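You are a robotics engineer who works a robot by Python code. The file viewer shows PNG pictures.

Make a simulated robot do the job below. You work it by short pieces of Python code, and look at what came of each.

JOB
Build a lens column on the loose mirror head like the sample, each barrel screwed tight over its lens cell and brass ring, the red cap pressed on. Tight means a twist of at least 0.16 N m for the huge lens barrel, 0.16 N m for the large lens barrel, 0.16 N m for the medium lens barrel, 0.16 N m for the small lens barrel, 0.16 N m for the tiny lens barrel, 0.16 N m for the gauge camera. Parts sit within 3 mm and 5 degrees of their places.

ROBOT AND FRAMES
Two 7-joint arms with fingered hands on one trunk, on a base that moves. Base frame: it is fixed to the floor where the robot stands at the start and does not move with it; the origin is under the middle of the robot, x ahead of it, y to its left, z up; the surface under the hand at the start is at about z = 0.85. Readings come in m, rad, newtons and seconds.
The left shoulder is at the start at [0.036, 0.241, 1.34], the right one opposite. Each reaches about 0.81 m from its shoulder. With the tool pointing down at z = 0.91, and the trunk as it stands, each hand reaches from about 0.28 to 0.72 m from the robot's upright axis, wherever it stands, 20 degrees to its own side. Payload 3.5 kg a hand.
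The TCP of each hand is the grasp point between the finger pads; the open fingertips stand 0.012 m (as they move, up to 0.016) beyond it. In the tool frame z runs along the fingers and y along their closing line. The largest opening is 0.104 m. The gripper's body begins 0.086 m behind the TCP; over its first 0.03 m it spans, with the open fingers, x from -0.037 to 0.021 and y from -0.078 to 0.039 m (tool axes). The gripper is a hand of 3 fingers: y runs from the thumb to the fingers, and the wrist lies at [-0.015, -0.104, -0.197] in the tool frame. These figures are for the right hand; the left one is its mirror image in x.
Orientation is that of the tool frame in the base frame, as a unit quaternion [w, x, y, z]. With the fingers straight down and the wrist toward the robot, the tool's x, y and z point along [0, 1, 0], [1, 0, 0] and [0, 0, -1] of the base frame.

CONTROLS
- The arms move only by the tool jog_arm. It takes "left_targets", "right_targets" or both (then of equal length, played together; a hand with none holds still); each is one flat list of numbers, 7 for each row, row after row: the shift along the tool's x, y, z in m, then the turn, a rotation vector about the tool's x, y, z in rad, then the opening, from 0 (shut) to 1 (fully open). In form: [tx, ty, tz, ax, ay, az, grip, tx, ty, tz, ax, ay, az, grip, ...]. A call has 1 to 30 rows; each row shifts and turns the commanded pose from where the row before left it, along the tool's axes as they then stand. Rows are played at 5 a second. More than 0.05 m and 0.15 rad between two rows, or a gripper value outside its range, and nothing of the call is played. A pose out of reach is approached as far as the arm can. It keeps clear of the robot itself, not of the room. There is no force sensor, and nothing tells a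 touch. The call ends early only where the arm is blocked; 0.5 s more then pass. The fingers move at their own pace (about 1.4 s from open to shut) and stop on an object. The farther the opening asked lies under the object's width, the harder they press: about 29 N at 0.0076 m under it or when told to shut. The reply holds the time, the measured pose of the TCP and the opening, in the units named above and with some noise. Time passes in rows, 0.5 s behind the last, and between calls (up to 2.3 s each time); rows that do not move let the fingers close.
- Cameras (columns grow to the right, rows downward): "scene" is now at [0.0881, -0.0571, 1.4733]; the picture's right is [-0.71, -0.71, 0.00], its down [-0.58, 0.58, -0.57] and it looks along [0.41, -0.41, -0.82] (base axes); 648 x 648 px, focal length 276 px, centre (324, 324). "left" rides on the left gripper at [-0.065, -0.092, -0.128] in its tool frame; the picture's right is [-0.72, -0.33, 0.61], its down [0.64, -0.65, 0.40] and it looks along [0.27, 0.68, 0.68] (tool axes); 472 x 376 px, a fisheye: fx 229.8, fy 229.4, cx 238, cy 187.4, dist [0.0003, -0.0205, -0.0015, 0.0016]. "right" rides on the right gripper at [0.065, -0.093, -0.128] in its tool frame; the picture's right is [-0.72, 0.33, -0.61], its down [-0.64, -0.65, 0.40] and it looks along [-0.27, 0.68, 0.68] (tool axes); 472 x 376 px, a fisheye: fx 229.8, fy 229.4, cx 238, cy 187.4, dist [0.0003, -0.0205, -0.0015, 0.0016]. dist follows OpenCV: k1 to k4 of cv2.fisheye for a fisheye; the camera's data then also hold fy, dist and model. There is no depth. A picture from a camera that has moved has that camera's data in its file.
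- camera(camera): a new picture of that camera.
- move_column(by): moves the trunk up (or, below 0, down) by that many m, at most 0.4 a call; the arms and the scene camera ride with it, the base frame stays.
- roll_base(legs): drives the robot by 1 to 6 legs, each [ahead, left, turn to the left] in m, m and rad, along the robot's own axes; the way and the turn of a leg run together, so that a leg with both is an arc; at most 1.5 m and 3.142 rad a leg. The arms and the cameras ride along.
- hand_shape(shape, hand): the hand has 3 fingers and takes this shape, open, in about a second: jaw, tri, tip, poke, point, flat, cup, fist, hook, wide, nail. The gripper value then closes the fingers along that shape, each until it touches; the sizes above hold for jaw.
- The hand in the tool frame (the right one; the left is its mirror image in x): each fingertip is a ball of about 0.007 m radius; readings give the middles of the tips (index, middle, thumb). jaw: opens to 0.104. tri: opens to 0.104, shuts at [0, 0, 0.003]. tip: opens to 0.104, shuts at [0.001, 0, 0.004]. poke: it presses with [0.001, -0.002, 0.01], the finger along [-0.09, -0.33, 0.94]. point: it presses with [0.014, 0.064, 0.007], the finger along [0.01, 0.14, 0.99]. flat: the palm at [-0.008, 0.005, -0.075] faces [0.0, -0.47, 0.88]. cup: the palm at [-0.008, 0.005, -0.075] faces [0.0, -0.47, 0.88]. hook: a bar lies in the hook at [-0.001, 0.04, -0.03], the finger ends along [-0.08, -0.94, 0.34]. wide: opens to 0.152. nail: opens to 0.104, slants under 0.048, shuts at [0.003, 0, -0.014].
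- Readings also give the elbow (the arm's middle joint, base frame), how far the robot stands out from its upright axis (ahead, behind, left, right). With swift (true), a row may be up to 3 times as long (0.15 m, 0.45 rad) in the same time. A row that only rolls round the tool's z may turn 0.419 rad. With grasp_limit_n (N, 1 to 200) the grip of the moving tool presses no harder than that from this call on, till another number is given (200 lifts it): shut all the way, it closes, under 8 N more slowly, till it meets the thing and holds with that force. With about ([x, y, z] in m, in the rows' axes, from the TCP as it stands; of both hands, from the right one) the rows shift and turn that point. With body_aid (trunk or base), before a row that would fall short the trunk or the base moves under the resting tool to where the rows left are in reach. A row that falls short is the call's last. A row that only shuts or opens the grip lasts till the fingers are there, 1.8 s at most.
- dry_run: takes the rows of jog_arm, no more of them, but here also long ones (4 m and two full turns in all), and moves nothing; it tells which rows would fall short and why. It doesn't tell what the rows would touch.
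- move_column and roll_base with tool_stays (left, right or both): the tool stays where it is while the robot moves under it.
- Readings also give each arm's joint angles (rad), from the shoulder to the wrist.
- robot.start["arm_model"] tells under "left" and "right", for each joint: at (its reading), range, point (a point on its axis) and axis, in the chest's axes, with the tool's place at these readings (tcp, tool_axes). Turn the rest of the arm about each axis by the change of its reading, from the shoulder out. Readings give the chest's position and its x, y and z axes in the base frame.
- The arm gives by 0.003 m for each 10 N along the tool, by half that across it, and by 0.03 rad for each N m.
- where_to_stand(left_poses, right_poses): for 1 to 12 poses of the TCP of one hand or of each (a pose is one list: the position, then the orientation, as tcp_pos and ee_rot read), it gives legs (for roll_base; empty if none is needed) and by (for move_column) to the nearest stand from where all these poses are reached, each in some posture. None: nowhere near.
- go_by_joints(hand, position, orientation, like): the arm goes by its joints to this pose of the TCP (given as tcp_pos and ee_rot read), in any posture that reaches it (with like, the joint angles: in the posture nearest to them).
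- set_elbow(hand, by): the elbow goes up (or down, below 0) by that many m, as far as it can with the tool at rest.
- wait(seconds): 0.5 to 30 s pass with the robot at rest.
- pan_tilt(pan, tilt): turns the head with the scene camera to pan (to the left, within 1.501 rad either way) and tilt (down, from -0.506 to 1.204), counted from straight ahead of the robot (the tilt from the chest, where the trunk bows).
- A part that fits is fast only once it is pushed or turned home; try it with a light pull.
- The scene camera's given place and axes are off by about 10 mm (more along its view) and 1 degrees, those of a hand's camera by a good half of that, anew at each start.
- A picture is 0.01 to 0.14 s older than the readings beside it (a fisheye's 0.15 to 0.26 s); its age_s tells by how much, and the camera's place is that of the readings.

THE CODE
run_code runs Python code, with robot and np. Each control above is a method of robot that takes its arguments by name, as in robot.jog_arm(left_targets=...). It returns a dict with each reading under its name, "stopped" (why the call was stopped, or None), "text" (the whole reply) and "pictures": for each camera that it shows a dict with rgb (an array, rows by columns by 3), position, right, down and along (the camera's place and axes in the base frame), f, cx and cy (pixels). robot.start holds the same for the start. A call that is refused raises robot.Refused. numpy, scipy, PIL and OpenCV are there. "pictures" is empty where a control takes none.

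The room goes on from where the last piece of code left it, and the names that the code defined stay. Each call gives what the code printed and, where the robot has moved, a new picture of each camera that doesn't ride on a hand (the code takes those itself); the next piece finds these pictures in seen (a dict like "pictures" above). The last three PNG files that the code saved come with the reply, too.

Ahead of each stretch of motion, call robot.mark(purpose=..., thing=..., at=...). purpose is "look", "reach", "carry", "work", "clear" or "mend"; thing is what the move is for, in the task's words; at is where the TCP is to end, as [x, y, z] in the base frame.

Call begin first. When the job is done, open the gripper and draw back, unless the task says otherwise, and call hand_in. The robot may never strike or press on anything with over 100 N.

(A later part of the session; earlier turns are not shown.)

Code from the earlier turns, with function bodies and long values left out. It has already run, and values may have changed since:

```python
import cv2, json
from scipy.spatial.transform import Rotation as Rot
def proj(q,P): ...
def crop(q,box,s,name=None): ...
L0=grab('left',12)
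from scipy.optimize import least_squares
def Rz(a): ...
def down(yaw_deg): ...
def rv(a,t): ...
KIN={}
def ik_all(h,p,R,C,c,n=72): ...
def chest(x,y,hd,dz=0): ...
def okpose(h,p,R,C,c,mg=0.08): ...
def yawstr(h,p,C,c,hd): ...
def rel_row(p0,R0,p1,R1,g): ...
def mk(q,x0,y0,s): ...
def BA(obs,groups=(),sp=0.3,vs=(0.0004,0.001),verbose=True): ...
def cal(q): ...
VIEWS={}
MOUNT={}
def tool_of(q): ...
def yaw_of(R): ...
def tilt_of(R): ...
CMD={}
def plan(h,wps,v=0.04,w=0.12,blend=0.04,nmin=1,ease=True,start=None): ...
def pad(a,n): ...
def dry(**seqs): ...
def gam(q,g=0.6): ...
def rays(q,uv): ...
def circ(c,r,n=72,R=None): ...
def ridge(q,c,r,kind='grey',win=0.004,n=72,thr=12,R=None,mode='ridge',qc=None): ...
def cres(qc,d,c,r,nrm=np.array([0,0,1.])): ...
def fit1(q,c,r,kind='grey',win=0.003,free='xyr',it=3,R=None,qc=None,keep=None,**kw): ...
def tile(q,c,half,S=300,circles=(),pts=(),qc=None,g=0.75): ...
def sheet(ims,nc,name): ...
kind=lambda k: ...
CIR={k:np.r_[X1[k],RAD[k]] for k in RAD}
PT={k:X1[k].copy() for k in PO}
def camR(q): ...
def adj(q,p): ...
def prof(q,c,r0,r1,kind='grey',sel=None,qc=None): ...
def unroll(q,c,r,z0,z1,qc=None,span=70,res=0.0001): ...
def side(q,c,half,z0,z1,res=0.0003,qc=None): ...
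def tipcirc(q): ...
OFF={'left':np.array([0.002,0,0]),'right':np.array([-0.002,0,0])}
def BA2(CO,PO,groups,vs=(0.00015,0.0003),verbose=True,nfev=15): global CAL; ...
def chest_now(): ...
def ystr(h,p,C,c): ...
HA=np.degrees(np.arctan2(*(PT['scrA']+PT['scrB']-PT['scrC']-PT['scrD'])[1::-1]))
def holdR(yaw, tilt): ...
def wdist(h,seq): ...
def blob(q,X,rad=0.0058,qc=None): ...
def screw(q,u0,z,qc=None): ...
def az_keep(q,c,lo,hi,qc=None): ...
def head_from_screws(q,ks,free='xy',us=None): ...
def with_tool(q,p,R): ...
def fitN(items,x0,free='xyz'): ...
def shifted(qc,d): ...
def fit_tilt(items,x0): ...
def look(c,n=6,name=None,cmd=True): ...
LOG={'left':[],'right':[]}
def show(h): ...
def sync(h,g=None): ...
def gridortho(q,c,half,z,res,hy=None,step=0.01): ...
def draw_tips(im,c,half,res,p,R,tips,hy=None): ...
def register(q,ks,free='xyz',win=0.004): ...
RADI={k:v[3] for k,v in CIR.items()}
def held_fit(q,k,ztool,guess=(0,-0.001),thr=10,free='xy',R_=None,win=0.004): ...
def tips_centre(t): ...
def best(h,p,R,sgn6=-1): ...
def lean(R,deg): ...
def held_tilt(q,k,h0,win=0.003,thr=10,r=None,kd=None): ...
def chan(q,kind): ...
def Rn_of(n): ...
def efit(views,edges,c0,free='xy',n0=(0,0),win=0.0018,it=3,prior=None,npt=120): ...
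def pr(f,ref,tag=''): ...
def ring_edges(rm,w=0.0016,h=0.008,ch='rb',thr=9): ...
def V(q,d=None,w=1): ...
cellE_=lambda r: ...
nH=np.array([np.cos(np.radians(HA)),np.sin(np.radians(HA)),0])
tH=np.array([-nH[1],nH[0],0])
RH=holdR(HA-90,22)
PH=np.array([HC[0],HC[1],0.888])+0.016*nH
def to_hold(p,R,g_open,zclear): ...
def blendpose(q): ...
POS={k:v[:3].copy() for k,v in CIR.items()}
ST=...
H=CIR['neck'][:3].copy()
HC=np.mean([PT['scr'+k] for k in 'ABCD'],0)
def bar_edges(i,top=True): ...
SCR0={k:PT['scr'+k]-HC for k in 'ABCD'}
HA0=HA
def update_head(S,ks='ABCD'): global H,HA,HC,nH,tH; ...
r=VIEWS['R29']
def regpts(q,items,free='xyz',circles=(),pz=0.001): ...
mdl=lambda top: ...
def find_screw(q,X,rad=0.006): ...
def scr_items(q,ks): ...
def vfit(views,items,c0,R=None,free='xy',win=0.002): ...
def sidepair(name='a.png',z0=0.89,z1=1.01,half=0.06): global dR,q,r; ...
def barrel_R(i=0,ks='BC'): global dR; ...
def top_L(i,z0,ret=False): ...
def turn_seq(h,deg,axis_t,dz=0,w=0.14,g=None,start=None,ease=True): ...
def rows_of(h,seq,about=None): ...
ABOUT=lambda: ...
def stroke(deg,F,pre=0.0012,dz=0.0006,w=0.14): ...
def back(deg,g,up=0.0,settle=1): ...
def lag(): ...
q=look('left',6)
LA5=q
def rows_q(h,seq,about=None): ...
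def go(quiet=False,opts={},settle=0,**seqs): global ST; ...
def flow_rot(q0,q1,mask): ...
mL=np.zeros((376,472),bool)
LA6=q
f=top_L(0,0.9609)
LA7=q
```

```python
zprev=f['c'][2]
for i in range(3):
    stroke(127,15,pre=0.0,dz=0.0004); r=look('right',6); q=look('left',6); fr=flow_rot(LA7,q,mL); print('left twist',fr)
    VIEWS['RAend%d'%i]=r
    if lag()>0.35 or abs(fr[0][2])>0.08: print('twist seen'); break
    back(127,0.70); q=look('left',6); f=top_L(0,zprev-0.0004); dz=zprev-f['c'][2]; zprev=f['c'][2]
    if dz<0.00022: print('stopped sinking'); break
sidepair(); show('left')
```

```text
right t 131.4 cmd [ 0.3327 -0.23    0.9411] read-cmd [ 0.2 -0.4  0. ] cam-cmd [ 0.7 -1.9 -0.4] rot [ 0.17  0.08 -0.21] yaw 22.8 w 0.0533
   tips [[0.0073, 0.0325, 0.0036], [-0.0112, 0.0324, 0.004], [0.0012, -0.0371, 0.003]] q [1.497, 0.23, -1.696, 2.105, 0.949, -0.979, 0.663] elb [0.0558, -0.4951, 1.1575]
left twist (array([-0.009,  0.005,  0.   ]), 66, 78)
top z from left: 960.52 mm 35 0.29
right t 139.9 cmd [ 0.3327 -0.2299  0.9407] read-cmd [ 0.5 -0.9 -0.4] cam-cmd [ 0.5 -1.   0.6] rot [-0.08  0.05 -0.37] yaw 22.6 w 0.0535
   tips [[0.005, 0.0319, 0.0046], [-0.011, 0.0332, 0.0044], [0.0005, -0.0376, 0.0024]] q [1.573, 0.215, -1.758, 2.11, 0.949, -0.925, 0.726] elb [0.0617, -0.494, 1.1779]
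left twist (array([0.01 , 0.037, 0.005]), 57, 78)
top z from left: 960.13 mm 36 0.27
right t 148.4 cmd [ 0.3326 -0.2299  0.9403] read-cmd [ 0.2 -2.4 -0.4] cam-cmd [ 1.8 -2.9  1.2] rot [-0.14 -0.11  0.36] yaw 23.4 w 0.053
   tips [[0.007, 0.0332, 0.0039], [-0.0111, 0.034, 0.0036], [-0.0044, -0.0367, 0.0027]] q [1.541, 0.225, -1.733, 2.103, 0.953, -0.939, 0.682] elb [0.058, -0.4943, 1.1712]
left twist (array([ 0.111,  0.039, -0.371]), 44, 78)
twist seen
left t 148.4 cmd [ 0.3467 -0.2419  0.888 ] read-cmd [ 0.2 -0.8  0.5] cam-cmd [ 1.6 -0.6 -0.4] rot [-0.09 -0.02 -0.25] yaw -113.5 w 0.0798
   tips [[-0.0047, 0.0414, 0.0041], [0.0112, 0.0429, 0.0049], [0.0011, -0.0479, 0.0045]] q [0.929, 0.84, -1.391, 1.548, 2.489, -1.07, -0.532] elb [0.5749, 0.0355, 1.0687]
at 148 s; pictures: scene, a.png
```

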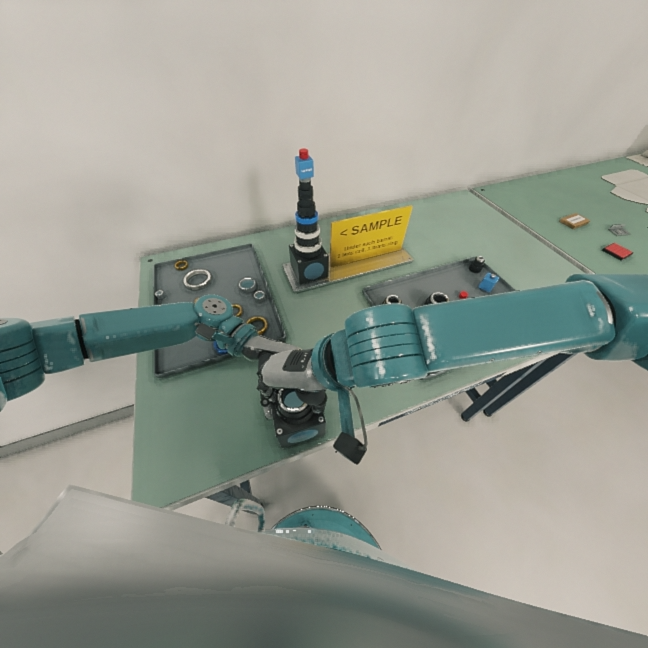

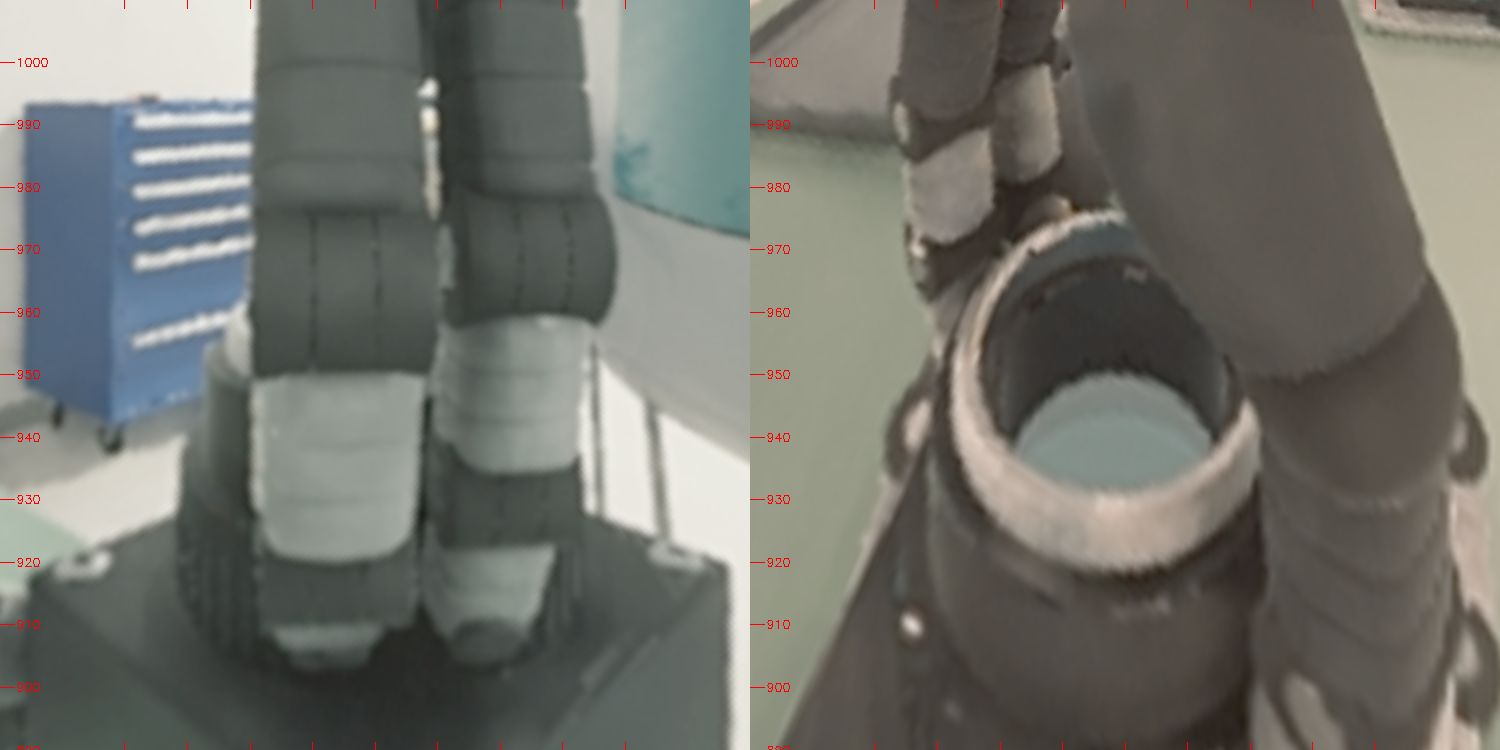

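```python
p,R,g=CMD['right']
for z in [0.976,1.045,1.12]:
    for y in [0,-25,-45]:
        s=[(np.array([p[0],p[1],z]),down(40),0.7),(np.array([p[0],p[1],z]),down(y),0.7)]
        t=robot.dry_run(right_targets=rows_of('right',s))['text'].split('\n')[0]; print(z,y,t[:230])
def chest_at(dz,base=None):
    x,y,hd=base or ST['robot x, y, heading']; f=np.clip(-dz/0.12,-0.0,3); R=Rz(hd)
    return R@Rot.from_rotvec([0,np.radians(2.6+4*f),0]).as_matrix(),np.array([x,y,0])+R@np.array([0.019+0.0245*f,0,1.341+dz])
for dz in [-0.06,-0.04,0]:
    C,c=chest_at(dz); print(dz)
    for h,k,z in [('left','white1',0.867),('left','cellB',0.869),('left','cellE',0.869),('left','ringD',0.865),('right','white2',0.867),('right','barB',0.872),('right','barC',0.872)]:
        print('%-16s '%k,ystr(h,[*POS[k][:2],z],C,c))
    print('hold',(ik_all('left',PH,RH,C,c)[1]).max())
```

```text
0.976 0 right hand would fall short: row 2 (row 2: the arm would meet the robot's body; short by 0.0 m and 0.367 rad; the last pose is in reach with the trunk moved by 0.1 m; with body_aid the robot looks for a place from which the rows a
0.976 -25 right hand would fall short: row 2 (row 2: the arm would meet the robot's body; short by 0.0 m and 0.803 rad; the last pose is in reach with the trunk moved by -0.1 m; with body_aid the robot looks for a place from which the rows 
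0.976 -45 right hand would fall short: row 2 (row 2: the arm would meet the robot's body; short by 0.001 m and 1.152 rad; the last pose is in reach with the trunk moved by -0.1 m; with body_aid the robot looks for a place from which the row
1.045 0 right hand would fall short: row 2 (row 2: the arm would meet the robot's body; short by 0.0 m and 0.105 rad; the last pose is in reach with the trunk moved by -0.05 m; with body_aid the robot looks for a place from which the rows
1.045 -25 right hand would fall short: row 2 (row 2: the arm would meet the robot's body; short by 0.0 m and 0.524 rad; another posture of the arm reaches the last pose; with body_aid the robot looks for a place from which the rows are in r
1.045 -45 right hand would fall short: row 2 (row 2: the arm would meet the robot's body; short by 0.0 m and 0.873 rad; another posture of the arm reaches the last pose; with body_aid the robot looks for a place from which the rows are in r
1.12 0 every row is in reach
1.12 -25 every row is in reach
1.12 -45 every row is in reach
-0.06
white1            ..................#############..............
cellB             ................###############..............
cellE             ..................################...........
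ringD             .............................................
white2            ................#########....................
barB              ................############.................
barC              .................#############...............
hold 0.7442263775082323
-0.04
white1            ...................############..............
cellB             .................#############...............
cellE             ..................###############............
ringD             .............................................
white2            .................#######.....................
barB              ................############.................
barC              .................############................
hold 0.7549234491708505
0
white1            .....................########................
cellB             ..................###########................
cellE             ....................############.............
ringD             .............................................
white2            .............................................
barB              ..................########...................
barC              ...................########..................
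hold 0.7700998955544902
at 148 s; pictures: scene
```

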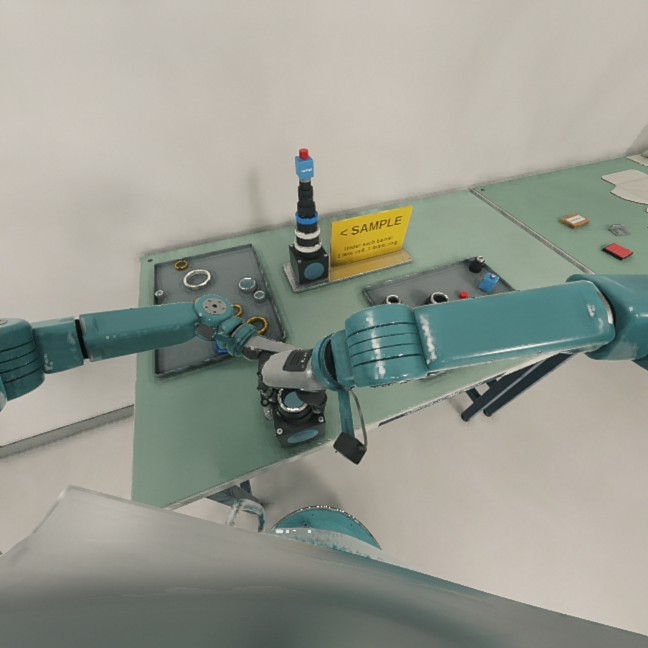

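```python
C,c=chest_now()
for z,y in [(0.94,19),(0.976,21),(1.045,5.5),(1.12,-10)]:
    R=down(y); P_=np.array([H[0],H[1],z]); print(z,y,'cam',np.round(C.T@(P_+R@MOUNT['right'][0]-c),3),'wrist',np.round(C.T@(P_+R@KIN['right']['wt']-c),3))
x0,y0,hd=ST['robot x, y, heading']
for db,dl,dh in [(-0.05,0.05,0),(-0.045,0.07,0),(-0.05,0.03,0.0)]:
    b=np.array([x0,y0,0])+Rz(hd)@[db,dl,0]; C,c=chest_at(-0.12,(b[0],b[1],hd+dh)); print(db,dl,'base',b.round(3))
    for h,k,z in [('left','white1',0.867),('left','cellB',0.869),('left','cellE',0.869),('left','ringD',0.865),('right','white2',0.867),('right','barB',0.872),('right','barC',0.872)]:
        print('%-16s '%k,ystr(h,[*POS[k][:2],z],C,c))
    for z in [0.976,1.045]:
        print('col %.3f      R'%z,ystr('right',[H[0],H[1],z],C,c),' L',ystr('left',[H[0],H[1],z],C,c))
    print('cam x min',min((C.T@(np.array([H[0],H[1],0.976])+down(y)@MOUNT['right'][0]-c))[0] for y in range(-60,60,5)).round(3))
```

```text
0.94 19 cam [ 0.191  0.024 -0.131] wrist [ 0.256 -0.009 -0.054]
0.976 21 cam [ 0.189  0.021 -0.095] wrist [ 0.255 -0.01  -0.018]
1.045 5.5 cam [ 0.164  0.047 -0.029] wrist [ 0.22  -0.003  0.048]
1.12 -10 cam [0.146 0.076 0.045] wrist [0.186 0.011 0.119]
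-0.05 0.05 base [0.09  0.029 0.   ]
white1            ..................#############..............
cellB             ................##############...............
cellE             .................#################...........
ringD             .............................................
white2            .................######......................
barB              ................###########..................
barC              ................#############................
col 0.976      R ##########....###############################  L ##################...########################
col 1.045      R ##########...################################  L #################.....#######################
cam x min 0.211
-0.045 0.07 base [0.109 0.037 0.   ]
white1            .................##############..............
cellB             ................##############...............
cellE             ................##################...........
ringD             ......................#####..................
white2            .................######......................
barB              ...............############..................
barC              ...............##############................
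col 0.976      R #############################################  L #############################################
col 1.045      R #############################################  L ##################..#########################
cam x min 0.206
-0.05 0.03 base [0.073 0.018 0.   ]
white1            ..................#############..............
cellB             ................##############...............
cellE             .................################............
ringD             .............................................
white2            .................######......................
barB              ................###########..................
barC              .................############................
col 0.976      R ########.........###########################.  L #################......######################
col 1.045      R ########........############################.  L #################......######################
cam x min 0.211
at 148 s; pictures: none, as the robot has not moved
```

```python
def from_hold(dest,Rd,g):
    p,R,_=CMD['left']
    return [(p,R,1.0)]+plan('left',[(p-0.055*R[:,2],R,1.0),(np.array([HC[0],HC[1],0.95])+0.13*nH,holdR(HA-80,55),0.9),(dest,Rd,g)],v=0.035,w=0.13,blend=0.03,start=[p,R,1.0])
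sL=from_hold([0.61,-0.31,0.95],down(-55),0.75)
p,R,_=CMD['right']
sR=[(p,R,0.72)]+plan('right',[(p+[0,0,0.05],None,None),([0.275,-0.58,0.985],down(-30),0.75)],v=0.035,w=0.13,blend=0.03,start=[p,R,0.72])
print(wdist('left',sL)); dry(left=sL,right=sR)
robot.mark(purpose="clear",thing="huge lens barrel",at=[0.275,-0.58,0.985])
go(left=sL,right=sR)
def roll(legs):
    global ST
    b0=np.array(ST['robot x, y, heading']); ST=robot.roll_base(legs=legs); b1=np.array(ST['robot x, y, heading']); print(ST['stopped'],b0,b1)
    Rd=Rz(b1[2]-b0[2])
    for h in CMD: CMD[h]=[Rd@(CMD[h][0]-[b0[0],b0[1],0])+[b1[0],b1[1],0],Rd@CMD[h][1],CMD[h][2]]; show(h)
S=look('scene',8,'S30'); update_head(S)
robot.mark(purpose="reach",thing="big white collar",at=[0.781,-0.279,0.867])
roll([[-0.045,0.07,0.0]])
```

```text
[0.367 0.475]
17 rows: every row is in reach
left t 153.4 cmd [ 0.6099 -0.31    0.9501] read-cmd [0.1 0.4 0.3] cam-cmd [-0.4  0.  -0.3] rot [-0.44 -0.06 -0.06] yaw -55.1 w 0.0794
   tips [[-0.0057, 0.0457, 0.0044], [0.0108, 0.0462, 0.004], [-0.0002, -0.0471, 0.0032]] q [1.494, 1.077, -1.569, 1.969, 0.853, -1.082, 1.077] elb [0.6112, 0.0569, 1.1864]
right t 153.4 cmd [ 0.275 -0.58   0.985] read-cmd [-1.1  0.6  1. ] cam-cmd [ 0.3 -1.4  0.1] rot [-0.06 -0.32 -0.52] yaw -30.5 w 0.0757
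   tips [[0.0057, 0.0444, 0.0042], [-0.0114, 0.0459, 0.0043], [0.0007, -0.0467, 0.0029]] q [1.653, 0.782, -1.644, 1.805, 1.098, -0.965, 0.752] elb [-0.102, -0.5292, 1.2065]
head [ 0.3323 -0.2354  0.9215] yaw -25.0 ['A'] res 0.0
None [ 0.0775 -0.0403 -0.96  ] [ 0.113   0.0352 -0.957 ]
left t 154.8 cmd [ 0.6463 -0.2329  0.9501] read-cmd [-4.4 -0.1  0.8] cam-cmd [-4.4 -0.   0.2] rot [-0.3  -0.07 -0.32] yaw -55.1 w 0.0794
   tips [[-0.0057, 0.0457, 0.0044], [0.0108, 0.0462, 0.004], [-0.0002, -0.0471, 0.0032]] q [1.494, 1.077, -1.569, 1.97, 0.855, -1.082, 1.075] elb [0.6438, 0.1329, 1.1865]
right t 154.8 cmd [ 0.3121 -0.5039  0.985 ] read-cmd [-4.3  2.4  0.7] cam-cmd [-5.5  0.3  2.1] rot [-0.01 -0.24 -0.5 ] yaw -30.3 w 0.0757
   tips [[0.0057, 0.0444, 0.0042], [-0.0114, 0.0459, 0.0043], [0.0007, -0.0467, 0.0029]] q [1.655, 0.782, -1.642, 1.806, 1.098, -0.967, 0.752] elb [-0.0708, -0.4551, 1.2041]
at 155 s; pictures: scene
```

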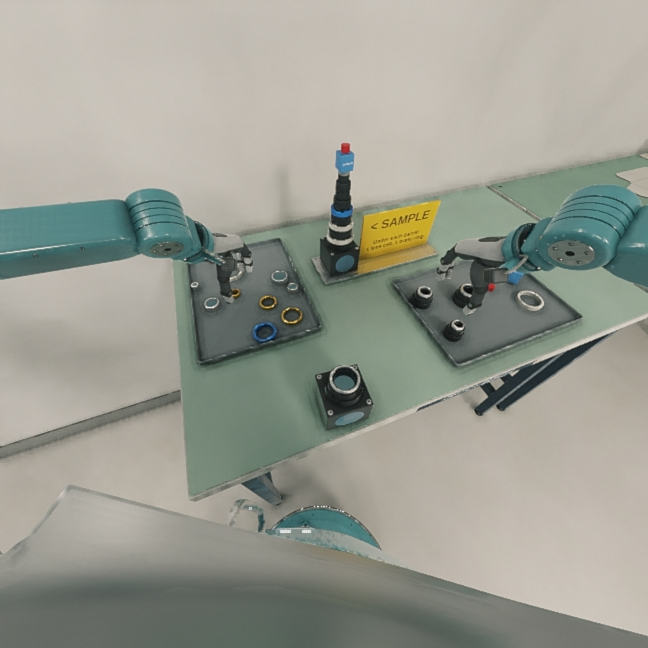

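```python
ST=robot.wait(seconds=0.5); show('left'); show('right'); print(ST['robot x, y, heading'],ST['chest position'])
for k in ['cellB','cellC','cellD','ringB','ringC','ringE','blue']: POS[k]=CIR[k][:3].copy()
q=look('left',6,'L31'); r=look('right',6,'R31'); S=look('scene',8,'S31')
ql=with_tool(q,*q['rep']); print('left rep',register(ql,['cellB','cellD','ringC','ringB'],win=0.005))
for nm in ['S4','S30','S31']:
    print(nm,[np.round((fit1(VIEWS[nm],POS[k],RADI[k],kind(k),0.006,'xy',it=4)[0][:2]-POS[k][:2])*1e3,1) for k in ['ringB','ringC','blue','barD','barC']])
def update_head(S,ks='ABCD',d=np.zeros(3)):
    global H,HC,HA,nH,tH
    qc=shifted(cal(S),d); U={k:find_screw(S,PT['scr'+k]+d,0.004) for k in ks}; ks=[k for k in ks if U[k][1]>=14 and U[k][2]>15]
    if len(ks)<2: print('head: too few screws',U); return
    pos=lambda x,k:HC+[x[0],x[1],0]+Rz(np.radians(HA-HA0)+x[2])@SCR0[k]
    s=least_squares(lambda x:np.concatenate([proj(qc,pos(x,k))-U[k][0] for k in ks]),np.zeros(3),x_scale=[1e-3,1e-3,.02])
    for k in 'ABCD': PT['scr'+k]=pos(s.x,k)
    HC=HC+[s.x[0],s.x[1],0]; HA+=np.degrees(s.x[2]); H=np.array([HC[0],HC[1],H[2]])
    nH=np.array([np.cos(np.radians(HA)),np.sin(np.radians(HA)),0]); tH=np.array([-nH[1],nH[0],0])
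    print('head',np.round(HC,4),'yaw %.1f'%HA,ks,'res',np.round(np.abs(s.fun).max(),2))
update_head(VIEWS['S30']); update_head(S)
crop(q,(0,0,472,376),3,'a.png'); sheet([tile(VIEWS['S30'],H,0.07,600),tile(S,H,0.07,600)],2,'b.png')
```

```text
left t 155.3 cmd [ 0.6463 -0.2329  0.9501] read-cmd [-4.2 -0.4  0.7] cam-cmd [-4.3 -0.3  0.1] rot [-0.26 -0.07 -0.32] yaw -55.1 w 0.0794
   tips [[-0.0057, 0.0457, 0.0044], [0.0108, 0.0462, 0.004], [-0.0002, -0.0471, 0.0032]] q [1.494, 1.077, -1.569, 1.969, 0.855, -1.082, 1.075] elb [0.6483, 0.1368, 1.1839]
right t 155.3 cmd [ 0.3121 -0.5039  0.985 ] read-cmd [-4.2  2.1  0.2] cam-cmd [-5.4  0.   1.7] rot [ 0.03 -0.24 -0.52] yaw -30.4 w 0.0757
   tips [[0.0057, 0.0444, 0.0042], [-0.0114, 0.0459, 0.0043], [0.0007, -0.0467, 0.0029]] q [1.655, 0.782, -1.642, 1.806, 1.098, -0.967, 0.752] elb [-0.0691, -0.4558, 1.2087]
[0.1131, 0.0356, -0.957] [0.1381, 0.0022, 1.22]
left rep (array([-0.00020273,  0.00012228, -0.00074315]), np.float64(0.21))
S4 [array([-0.2, -0.2]), array([-0.2, -0.1]), array([-0. , -0.2]), array([-1.2, -0.7]), array([-1.7, -0.4])]
S30 [array([-0.4, -0. ]), array([-0.4,  0.1]), array([ 0. , -0.1]), array([-1.1, -0.4]), array([-1.9, -0.8])]
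S31 [array([-0.4, -0.1]), array([-1. , -0.1]), array([-0.8, -0.3]), array([-1.4,  0. ]), array([-2. , -0.6])]
head [ 0.332  -0.234   0.9215] yaw -26.7 ['A', 'B', 'C', 'D'] res 0.21
head [ 0.3318 -0.2341  0.9215] yaw -26.6 ['A', 'C', 'D'] res 0.16
at 155 s; pictures: scene, a.png, b.png
```

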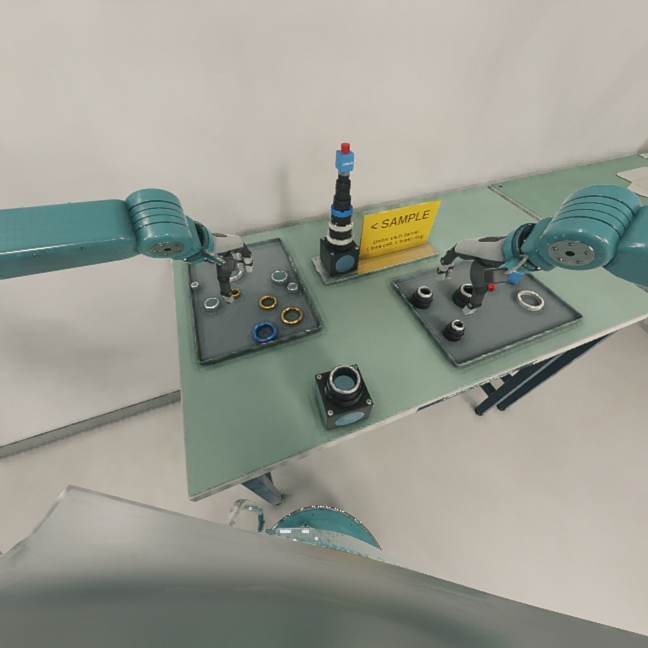

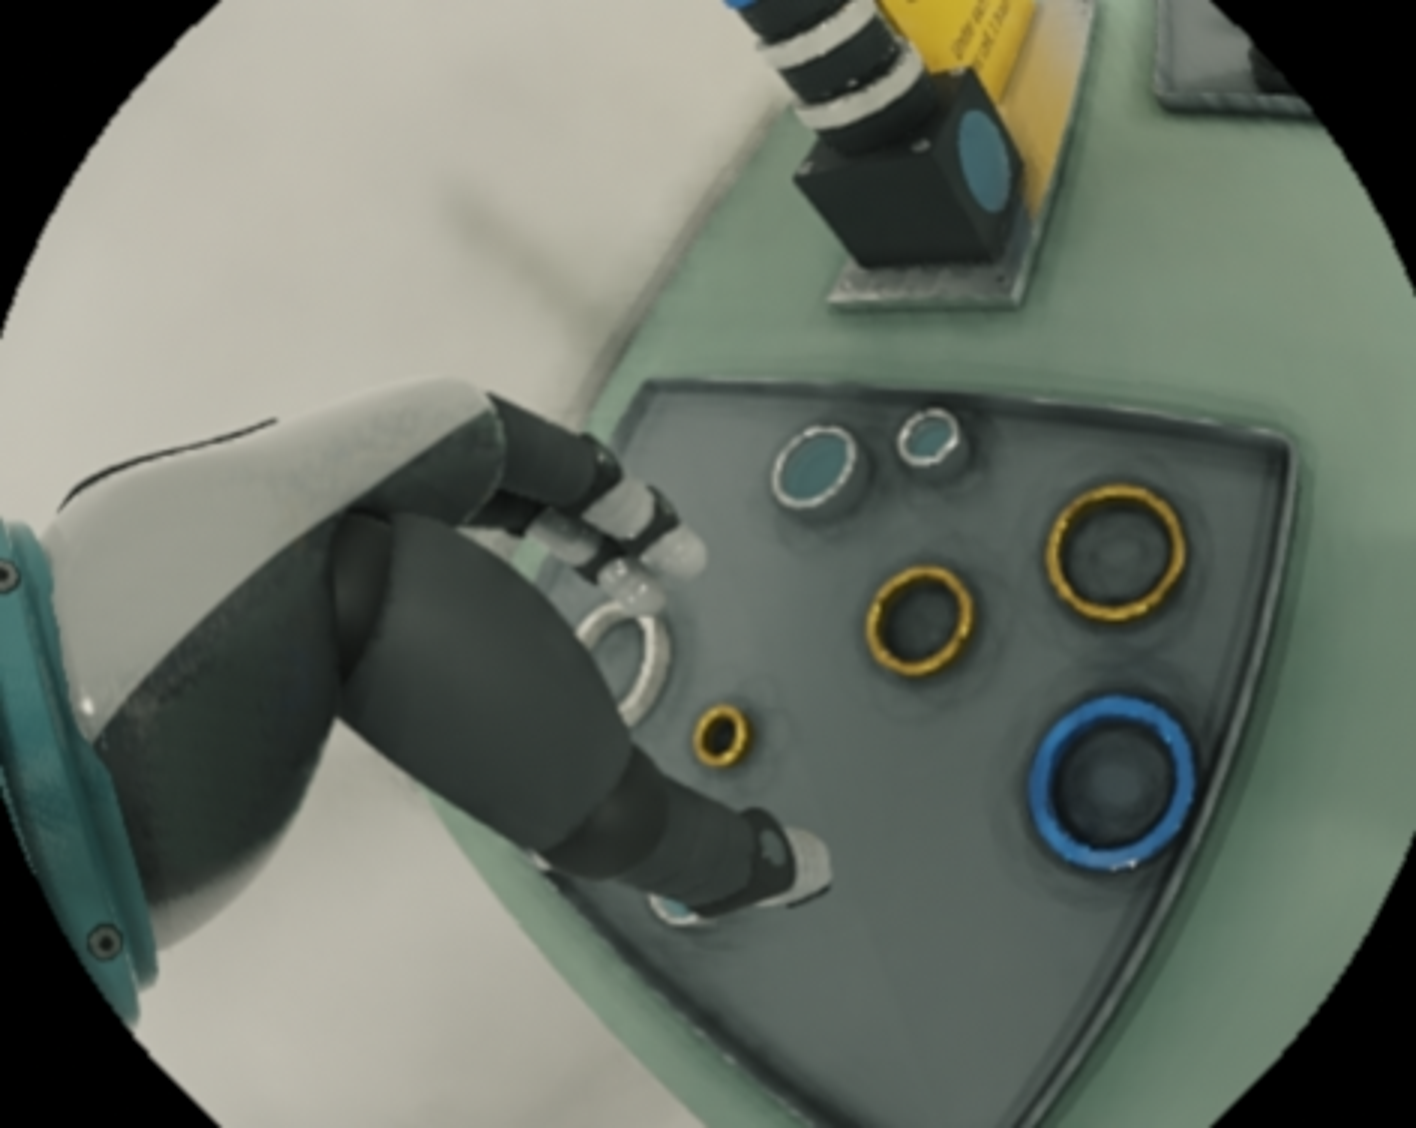

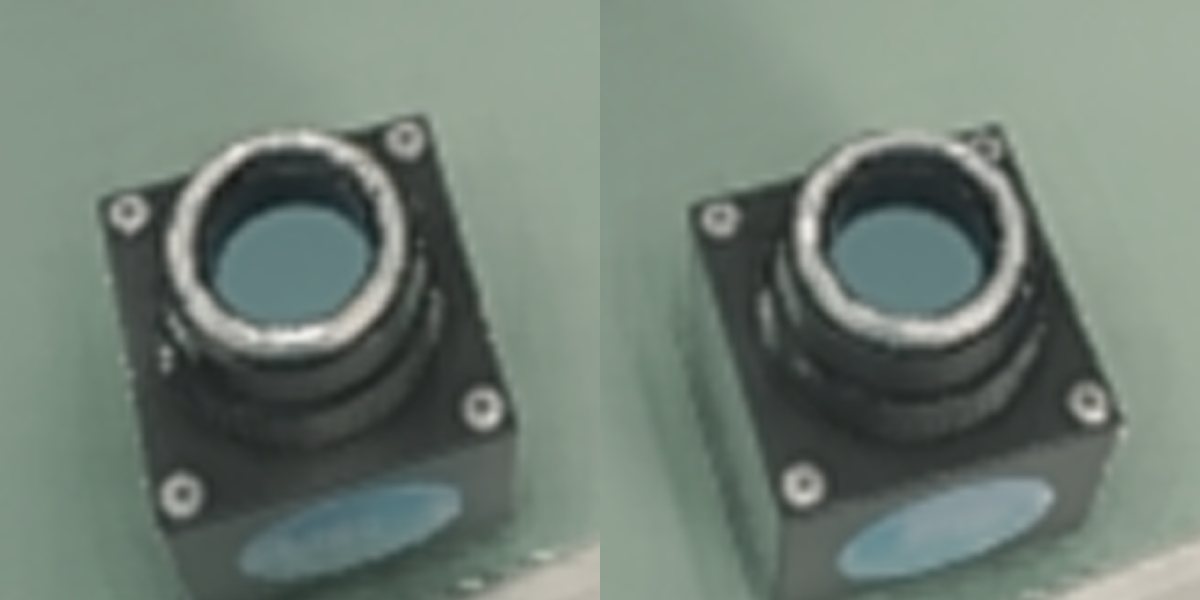

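```python
def nudge(h,dp,drot=(0,0,0)):
    CMD[h][0]=CMD[h][0]+np.array(dp)*1e-3; CMD[h][1]=Rot.from_rotvec(np.radians(drot)).as_matrix()@CMD[h][1]
nudge('left',[-4.2,-0.3,0.7],[-0.15,0,-0.2]); nudge('right',[-4.6,1.0,0.8],[0.05,-0.1,-0.4])
for v in [VIEWS['S4'],L0,VIEWS['L11b']]:
    x,uv,e=fit1(v,[0.785,-0.277,0.8672],0.030,'grey',0.006,'xyr',it=4); print(x,len(uv),e)
x=fit1(VIEWS['S4'],[0.785,-0.277,0.8662],0.030,'grey',0.006,'xy',it=4)[0]; POS['white1']=np.array([x[0],x[1],0.8672])
R=down(-50); pk=POS['white1']-R@OFF['left']
go(left=plan('left',[([pk[0],pk[1],0.915],R,0.75),([pk[0],pk[1],0.893],R,0.75)],v=0.035,blend=0.02),settle=3)
q=look('left',6,'L32'); d,e=register(q,['ringE','cellB','ringD']); print(d,e)
def collar_edges(ri,ro,h=0.0115,ch='grey',thr=8): return [(ro,0,95,181,'down',ch,thr),(ri,0,-1,70,'up',ch,thr)]
f=efit([V(q)],collar_edges(.0273,.0327),POS['white1']+d,'xyre',win=.004,it=4); pr(f,POS['white1']+d); c=f['c']
sheet([tile(q,c,0.055,750,pts=f['pts'][0]),tile(q,c,0.055,750,[circ(c,.0273),circ(c,.0327),circ(c-[0,0,.0115],.0273),circ(c-[0,0,.0115],.0327)])],2,'a.png')
```

```text
[ 0.78534642 -0.27570317  0.8672      0.03009564] 72 0.1415949139068413
[ 0.78597948 -0.27542116  0.8672      0.03033087] 72 0.2039423410453031
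[ 0.78615398 -0.27817986  0.8672      0.02990889] 44 0.19065899384755436
left t 157.3 cmd [ 0.785  -0.2772  0.893 ] read-cmd [-0.1  0.3 -0. ] cam-cmd [-1.   0.7 -0.4] rot [-0.4  -0.03  0.04] yaw -50.0 w 0.0794
   tips [[-0.0057, 0.0457, 0.0044], [0.0108, 0.0462, 0.004], [-0.0002, -0.0471, 0.0032]] q [1.426, 0.845, -1.576, 1.208, 1.08, -0.764, 0.674] elb [0.6397, 0.0682, 1.1578]
[ 0.00106058  0.00062994 -0.00042308] 0.28
 [ 1.07 -0.73  0.  ] tilt [0. 0.] bias -0.36 dr 0.22 n 87 rms 0.15
at 157 s; pictures: scene, a.png
```

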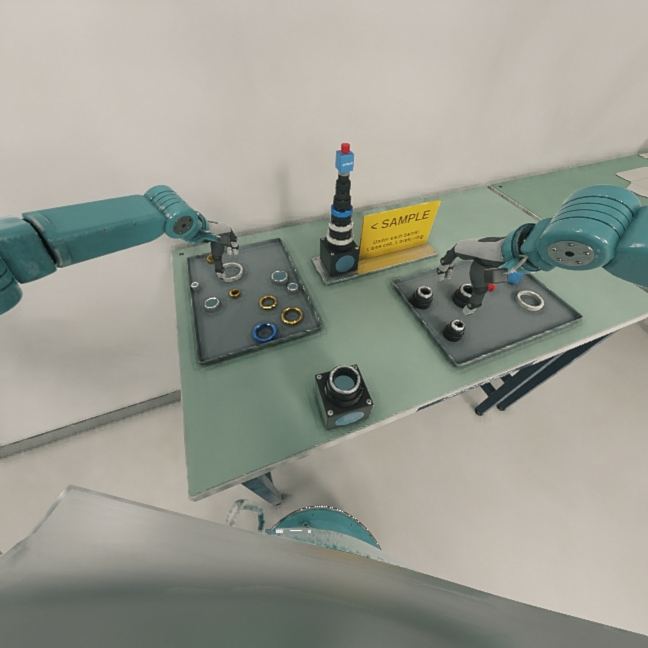

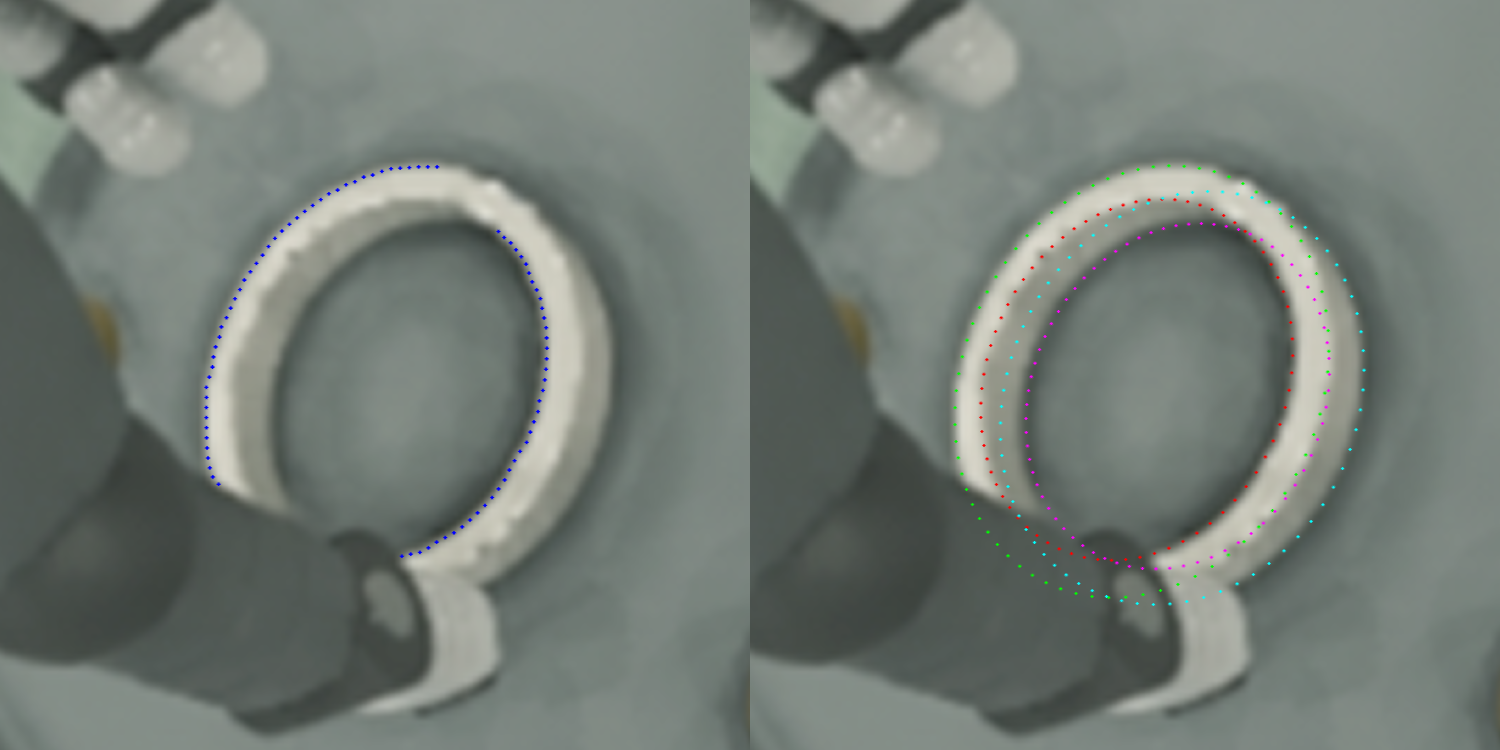

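```python
def pick(h,c,z,g,F,R=None,lift=0.014,off=None):
    p0,R0,_=CMD[h]; R=R0 if R is None else R; p=c-R@(OFF[h] if off is None else off); p[2]=z
    s=plan(h,[(p+[0,0,0.012],R,g),(p,R,g)],v=0.009,blend=0.005)+[(p,R,g),(p,R,0.0)]
    go(**{h:s},opts=dict(grasp_limit_n=F),settle=1)
    return look(h,6)
def lift(h,dz=(0.003,0.009,0.016)):
    p,R,g=CMD[h]; go(**{h:[(p+[0,0,z],R,g) for z in dz]},settle=2); return look(h,6)
q=pick('left',c,0.8660+d[2],0.74,8)
d,e=register(q,['ringE','cellB','ringD']); p,R=tool_of(q); print(d,e,tips_centre(q['tips']))
f=efit([V(q)],collar_edges(.0275,.0329),np.r_[c[:2],0.8672+d[2]],'xye',win=.003,it=4); HELD=R.T@(f['c']-p); print(HELD,f['n'],f['rms'],f['bias'])
sheet([tile(q,f['c'],0.055,750,tipcirc(q),f['pts'][0])],1,'a.png')
```

```text
left t 160.0 cmd [ 0.7872 -0.2774  0.8656] read-cmd [ 0.5  0.7 -0.4] cam-cmd [ 0.7  0.4 -0.2] rot [-0.41 -0.16 -0.  ] yaw -50.0 w 0.0622
   tips [[-0.0056, 0.0349, 0.0044], [0.0101, 0.0351, 0.004], [0.0001, -0.0416, 0.0027]] q [1.374, 0.81, -1.573, 1.136, 1.072, -0.703, 0.658] elb [0.633, 0.0611, 1.1485]
[ 0.0003898   0.00031399 -0.00054602] 0.32 (array([ 0.0027, -0.0029]), np.float64(0.0387))
[ 0.00143942 -0.0034951  -0.00102806] 66 0.24 -0.46
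at 160 s; pictures: scene, a.png
```

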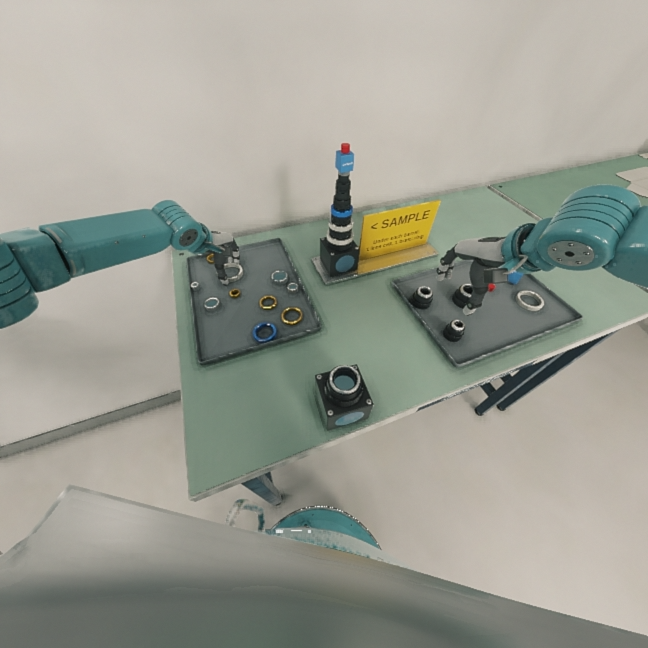

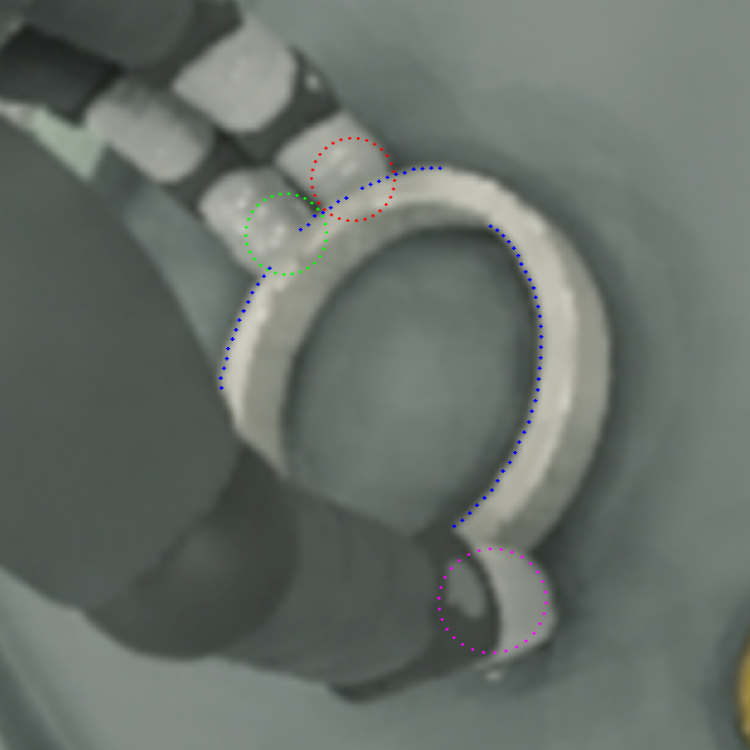

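```python
ZT=[0.9257+0.0343*i for i in range(7)]   # neck tops: head, huge, large, medium, small, tiny
Rp=down(-160)
def carry_left(top,zsafe,v=0.035,w=0.13,first=0.04,Rp_=None):
    p,R,_=CMD['left']; Rq=Rp if Rp_ is None else Rp_; e=np.array(top)-Rq@HELD; y0=yaw_of(R); y1=yaw_of(Rq)
    mid=np.array([(p[0]+e[0])/2,(p[1]+e[1])/2-0.01,zsafe-0.01]); d=np.r_[(p-e)[:2]/np.linalg.norm((p-e)[:2]),0]
    return [(p+[0,0,0.004],R,CMD['left'][2])]+plan('left',[(p+[0,0,first],None,None),(mid,down(y0+0.5*(y1-y0)),None),(np.r_[e[:2],zsafe]+0.025*d,down(y1+4),None),(e,Rq,None)],v=v,w=w,blend=0.025,start=[p+[0,0,0.004],R,CMD['left'][2]])
s=carry_left([H[0],H[1],ZT[1]+0.0115],1.0); print(wdist('left',s)); dry(left=s)
robot.mark(purpose="carry",thing="big white collar",at=[float(H[0]),float(H[1]),0.951])
go(left=s,settle=3)
q=look('left',8,'L33'); S=look('scene',8,'S33'); p,R=tool_of(q)
dL,e=regpts(q,scr_items(q,'AD')); dS,e2=regpts(S,scr_items(S,'ACD'),'xy'); print(dL,e,dS,e2); c0=p+R@HELD-dL; N=np.array([H[0],H[1],ZT[1]])
f1=efit([V(q,dL)],collar_edges(.0275,.0329),c0,'xye',win=.003); pr(f1,N,'collar L')
f2=efit([V(S,dS)],collar_edges(.0275,.0329),c0,'xye',win=.003); pr(f2,N,'collar S')
f3=efit([V(q,dL)],[(.0206,0,-1,181,'up','grey',12)],N,'xy',win=.002); pr(f3,N,'neck L')
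f4=efit([V(S,dS)],[(.0204,0,-1,181,'up','grey',12)],N,'xy',win=.002); pr(f4,N,'neck S')
sheet([tile(q,N,0.05,750,pts=np.r_[f1['pts'][0],f3['pts'][0]]),tile(S,N,0.05,750,pts=np.r_[f2['pts'][0],f4['pts'][0]])],2,'a.png')
```

```text
[0.35  0.519]
19 rows: every row is in reach
left t 164.8 cmd [ 0.328  -0.234   0.9705] read-cmd [ 1.4  0.4 -0.4] cam-cmd [ 0.3  1.4 -0.2] rot [-0.22  0.01 -0.23] yaw -160.2 w 0.0592
   tips [[-0.006, 0.034, 0.004], [0.0111, 0.0338, 0.0037], [0.0002, -0.0398, 0.0028]] q [1.517, 0.609, -1.548, 2.051, 1.691, -0.979, -0.485] elb [0.6173, -0.0016, 1.1726]
[-0.0005594   0.00056316  0.00100943] 0.17 [1.38073220e-04 1.16044884e-05 0.00000000e+00] 0.12
collar L [-12.31 -12.7   10.53] tilt [0. 0.] bias -3.63 dr 0.0 n 9 rms 0.24
collar S [-2.22 -0.49 10.53] tilt [0. 0.] bias 0.21 dr 0.0 n 50 rms 0.21
neck L [0.61 0.19 0.  ] tilt [0. 0.] bias 0.0 dr 0.0 n 66 rms 0.25
neck S [-0.33 -0.25  0.  ] tilt [0. 0.] bias 0.0 dr 0.0 n 87 rms 0.27
at 165 s; pictures: scene, a.png
```

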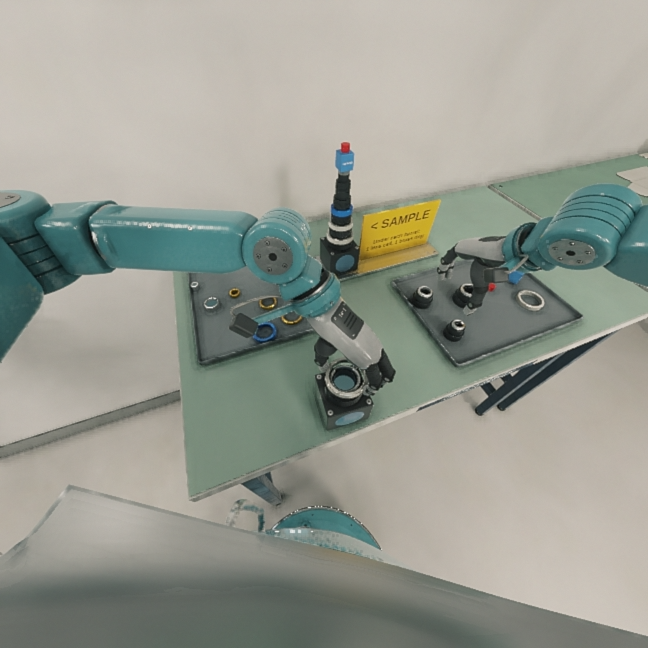

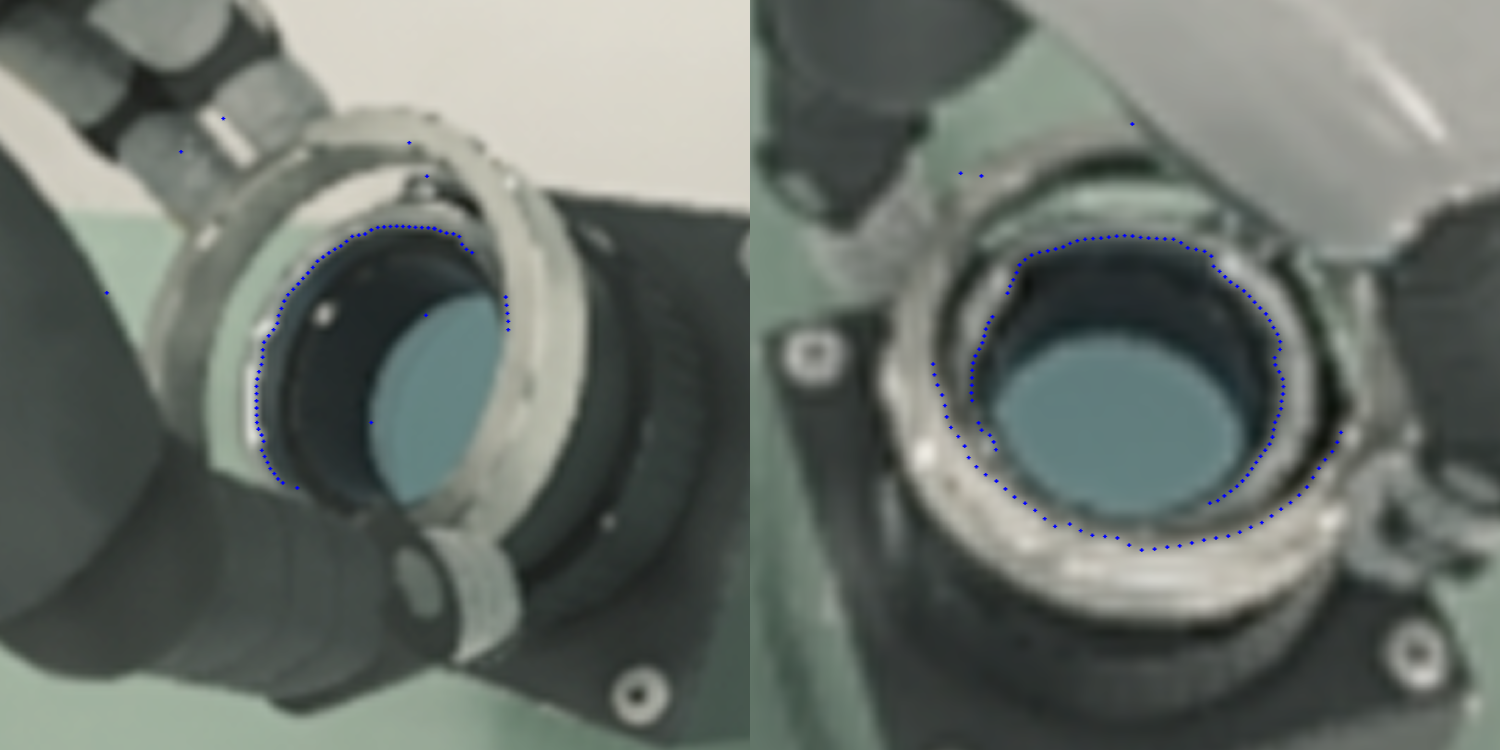

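```python
print('predicted',np.round((c0-N)*1e3,1))
eb=lambda ro,h=0.011:[(ro,-h,-1,80,'down','grey',12)]
f1=efit([V(q,dL)],eb(.0327),c0,'xy',win=.003); pr(f1,N,'collar L')
f2=efit([V(S,dS)],eb(.0327),c0,'xy',win=.003); pr(f2,N,'collar S')
f5=efit([V(q,dL),V(S,dS)],eb(.0327),c0,'xyz',win=.003); pr(f5,N,'collar both')
m=lambda c:[circ(c,.0275),circ(c,.0327),circ(c-[0,0,.011],.0275),circ(c-[0,0,.011],.0327)]
sheet([tile(q,N,0.05,750,m(c0),f1['pts'][0],qc=V(q,dL)[1]),tile(S,N,0.05,750,m(c0),f2['pts'][0],qc=V(S,dS)[1])],2,'a.png')
```

```text
predicted [ 0.6 -0.5 10.5]
collar L [-1.32 -1.45 10.53] tilt [0. 0.] bias 0.0 dr 0.0 n 28 rms 0.14
collar S [-1.74 -1.23 10.53] tilt [0. 0.] bias 0.0 dr 0.0 n 48 rms 0.22
collar both [-1.64 -1.59 10.04] tilt [0. 0.] bias 0.0 dr 0.0 n 76 rms 0.21
at 165 s; pictures: a.png
```

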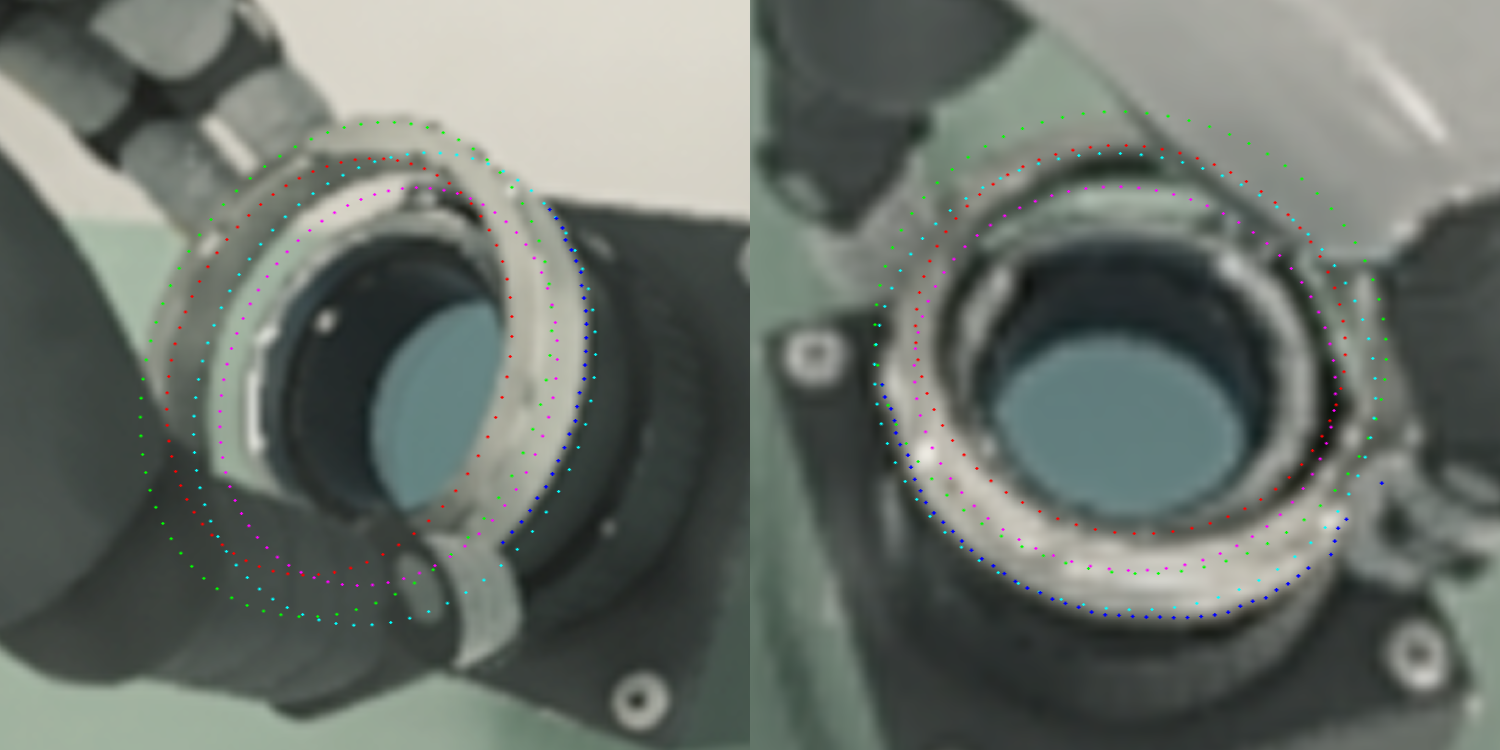

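```python
p,R,g=CMD['left']
go(left=plan('left',[(p+[0.0014,0.0013,-0.0015],None,None),(p+[0.0014,0.0013,-0.0185],None,None)],v=0.003,ease=False,blend=0),settle=2)
q=look('left',8,'L34'); S=look('scene',8,'S34'); p,R=tool_of(q)
dL,e=regpts(q,scr_items(q,'AD')); dS,e2=regpts(S,scr_items(S,'ACD'),'xy'); print(dL,e,dS,e2); c0=p+R@HELD-dL
f5=efit([V(q,dL),V(S,dS)],eb(.0327),c0,'xyz',win=.003); pr(f5,N,'collar both')
sheet([tile(q,N-[0,0,.01],0.05,750),tile(S,N-[0,0,.01],0.05,750)],2,'a.png')
```

```text
left t 166.7 cmd [ 0.3295 -0.2327  0.952 ] read-cmd [ 0.8 -1.  -1.2] cam-cmd [ 0.9  0.6 -1.3] rot [-0.2   0.05 -0.14] yaw -160.1 w 0.0594
   tips [[-0.006, 0.034, 0.004], [0.0111, 0.0338, 0.0037], [0.0002, -0.0398, 0.0028]] q [1.478, 0.613, -1.567, 2.04, 1.658, -0.958, -0.508] elb [0.6171, 0.0007, 1.1588]
[-0.00085467  0.00091999  0.00107936] 0.21 [3.26505835e-05 1.04399907e-04 0.00000000e+00] 0.08
collar both [ 0.09 -0.47 -8.24] tilt [0. 0.] bias 0.0 dr 0.0 n 82 rms 0.2
at 167 s; pictures: scene, a.png
```

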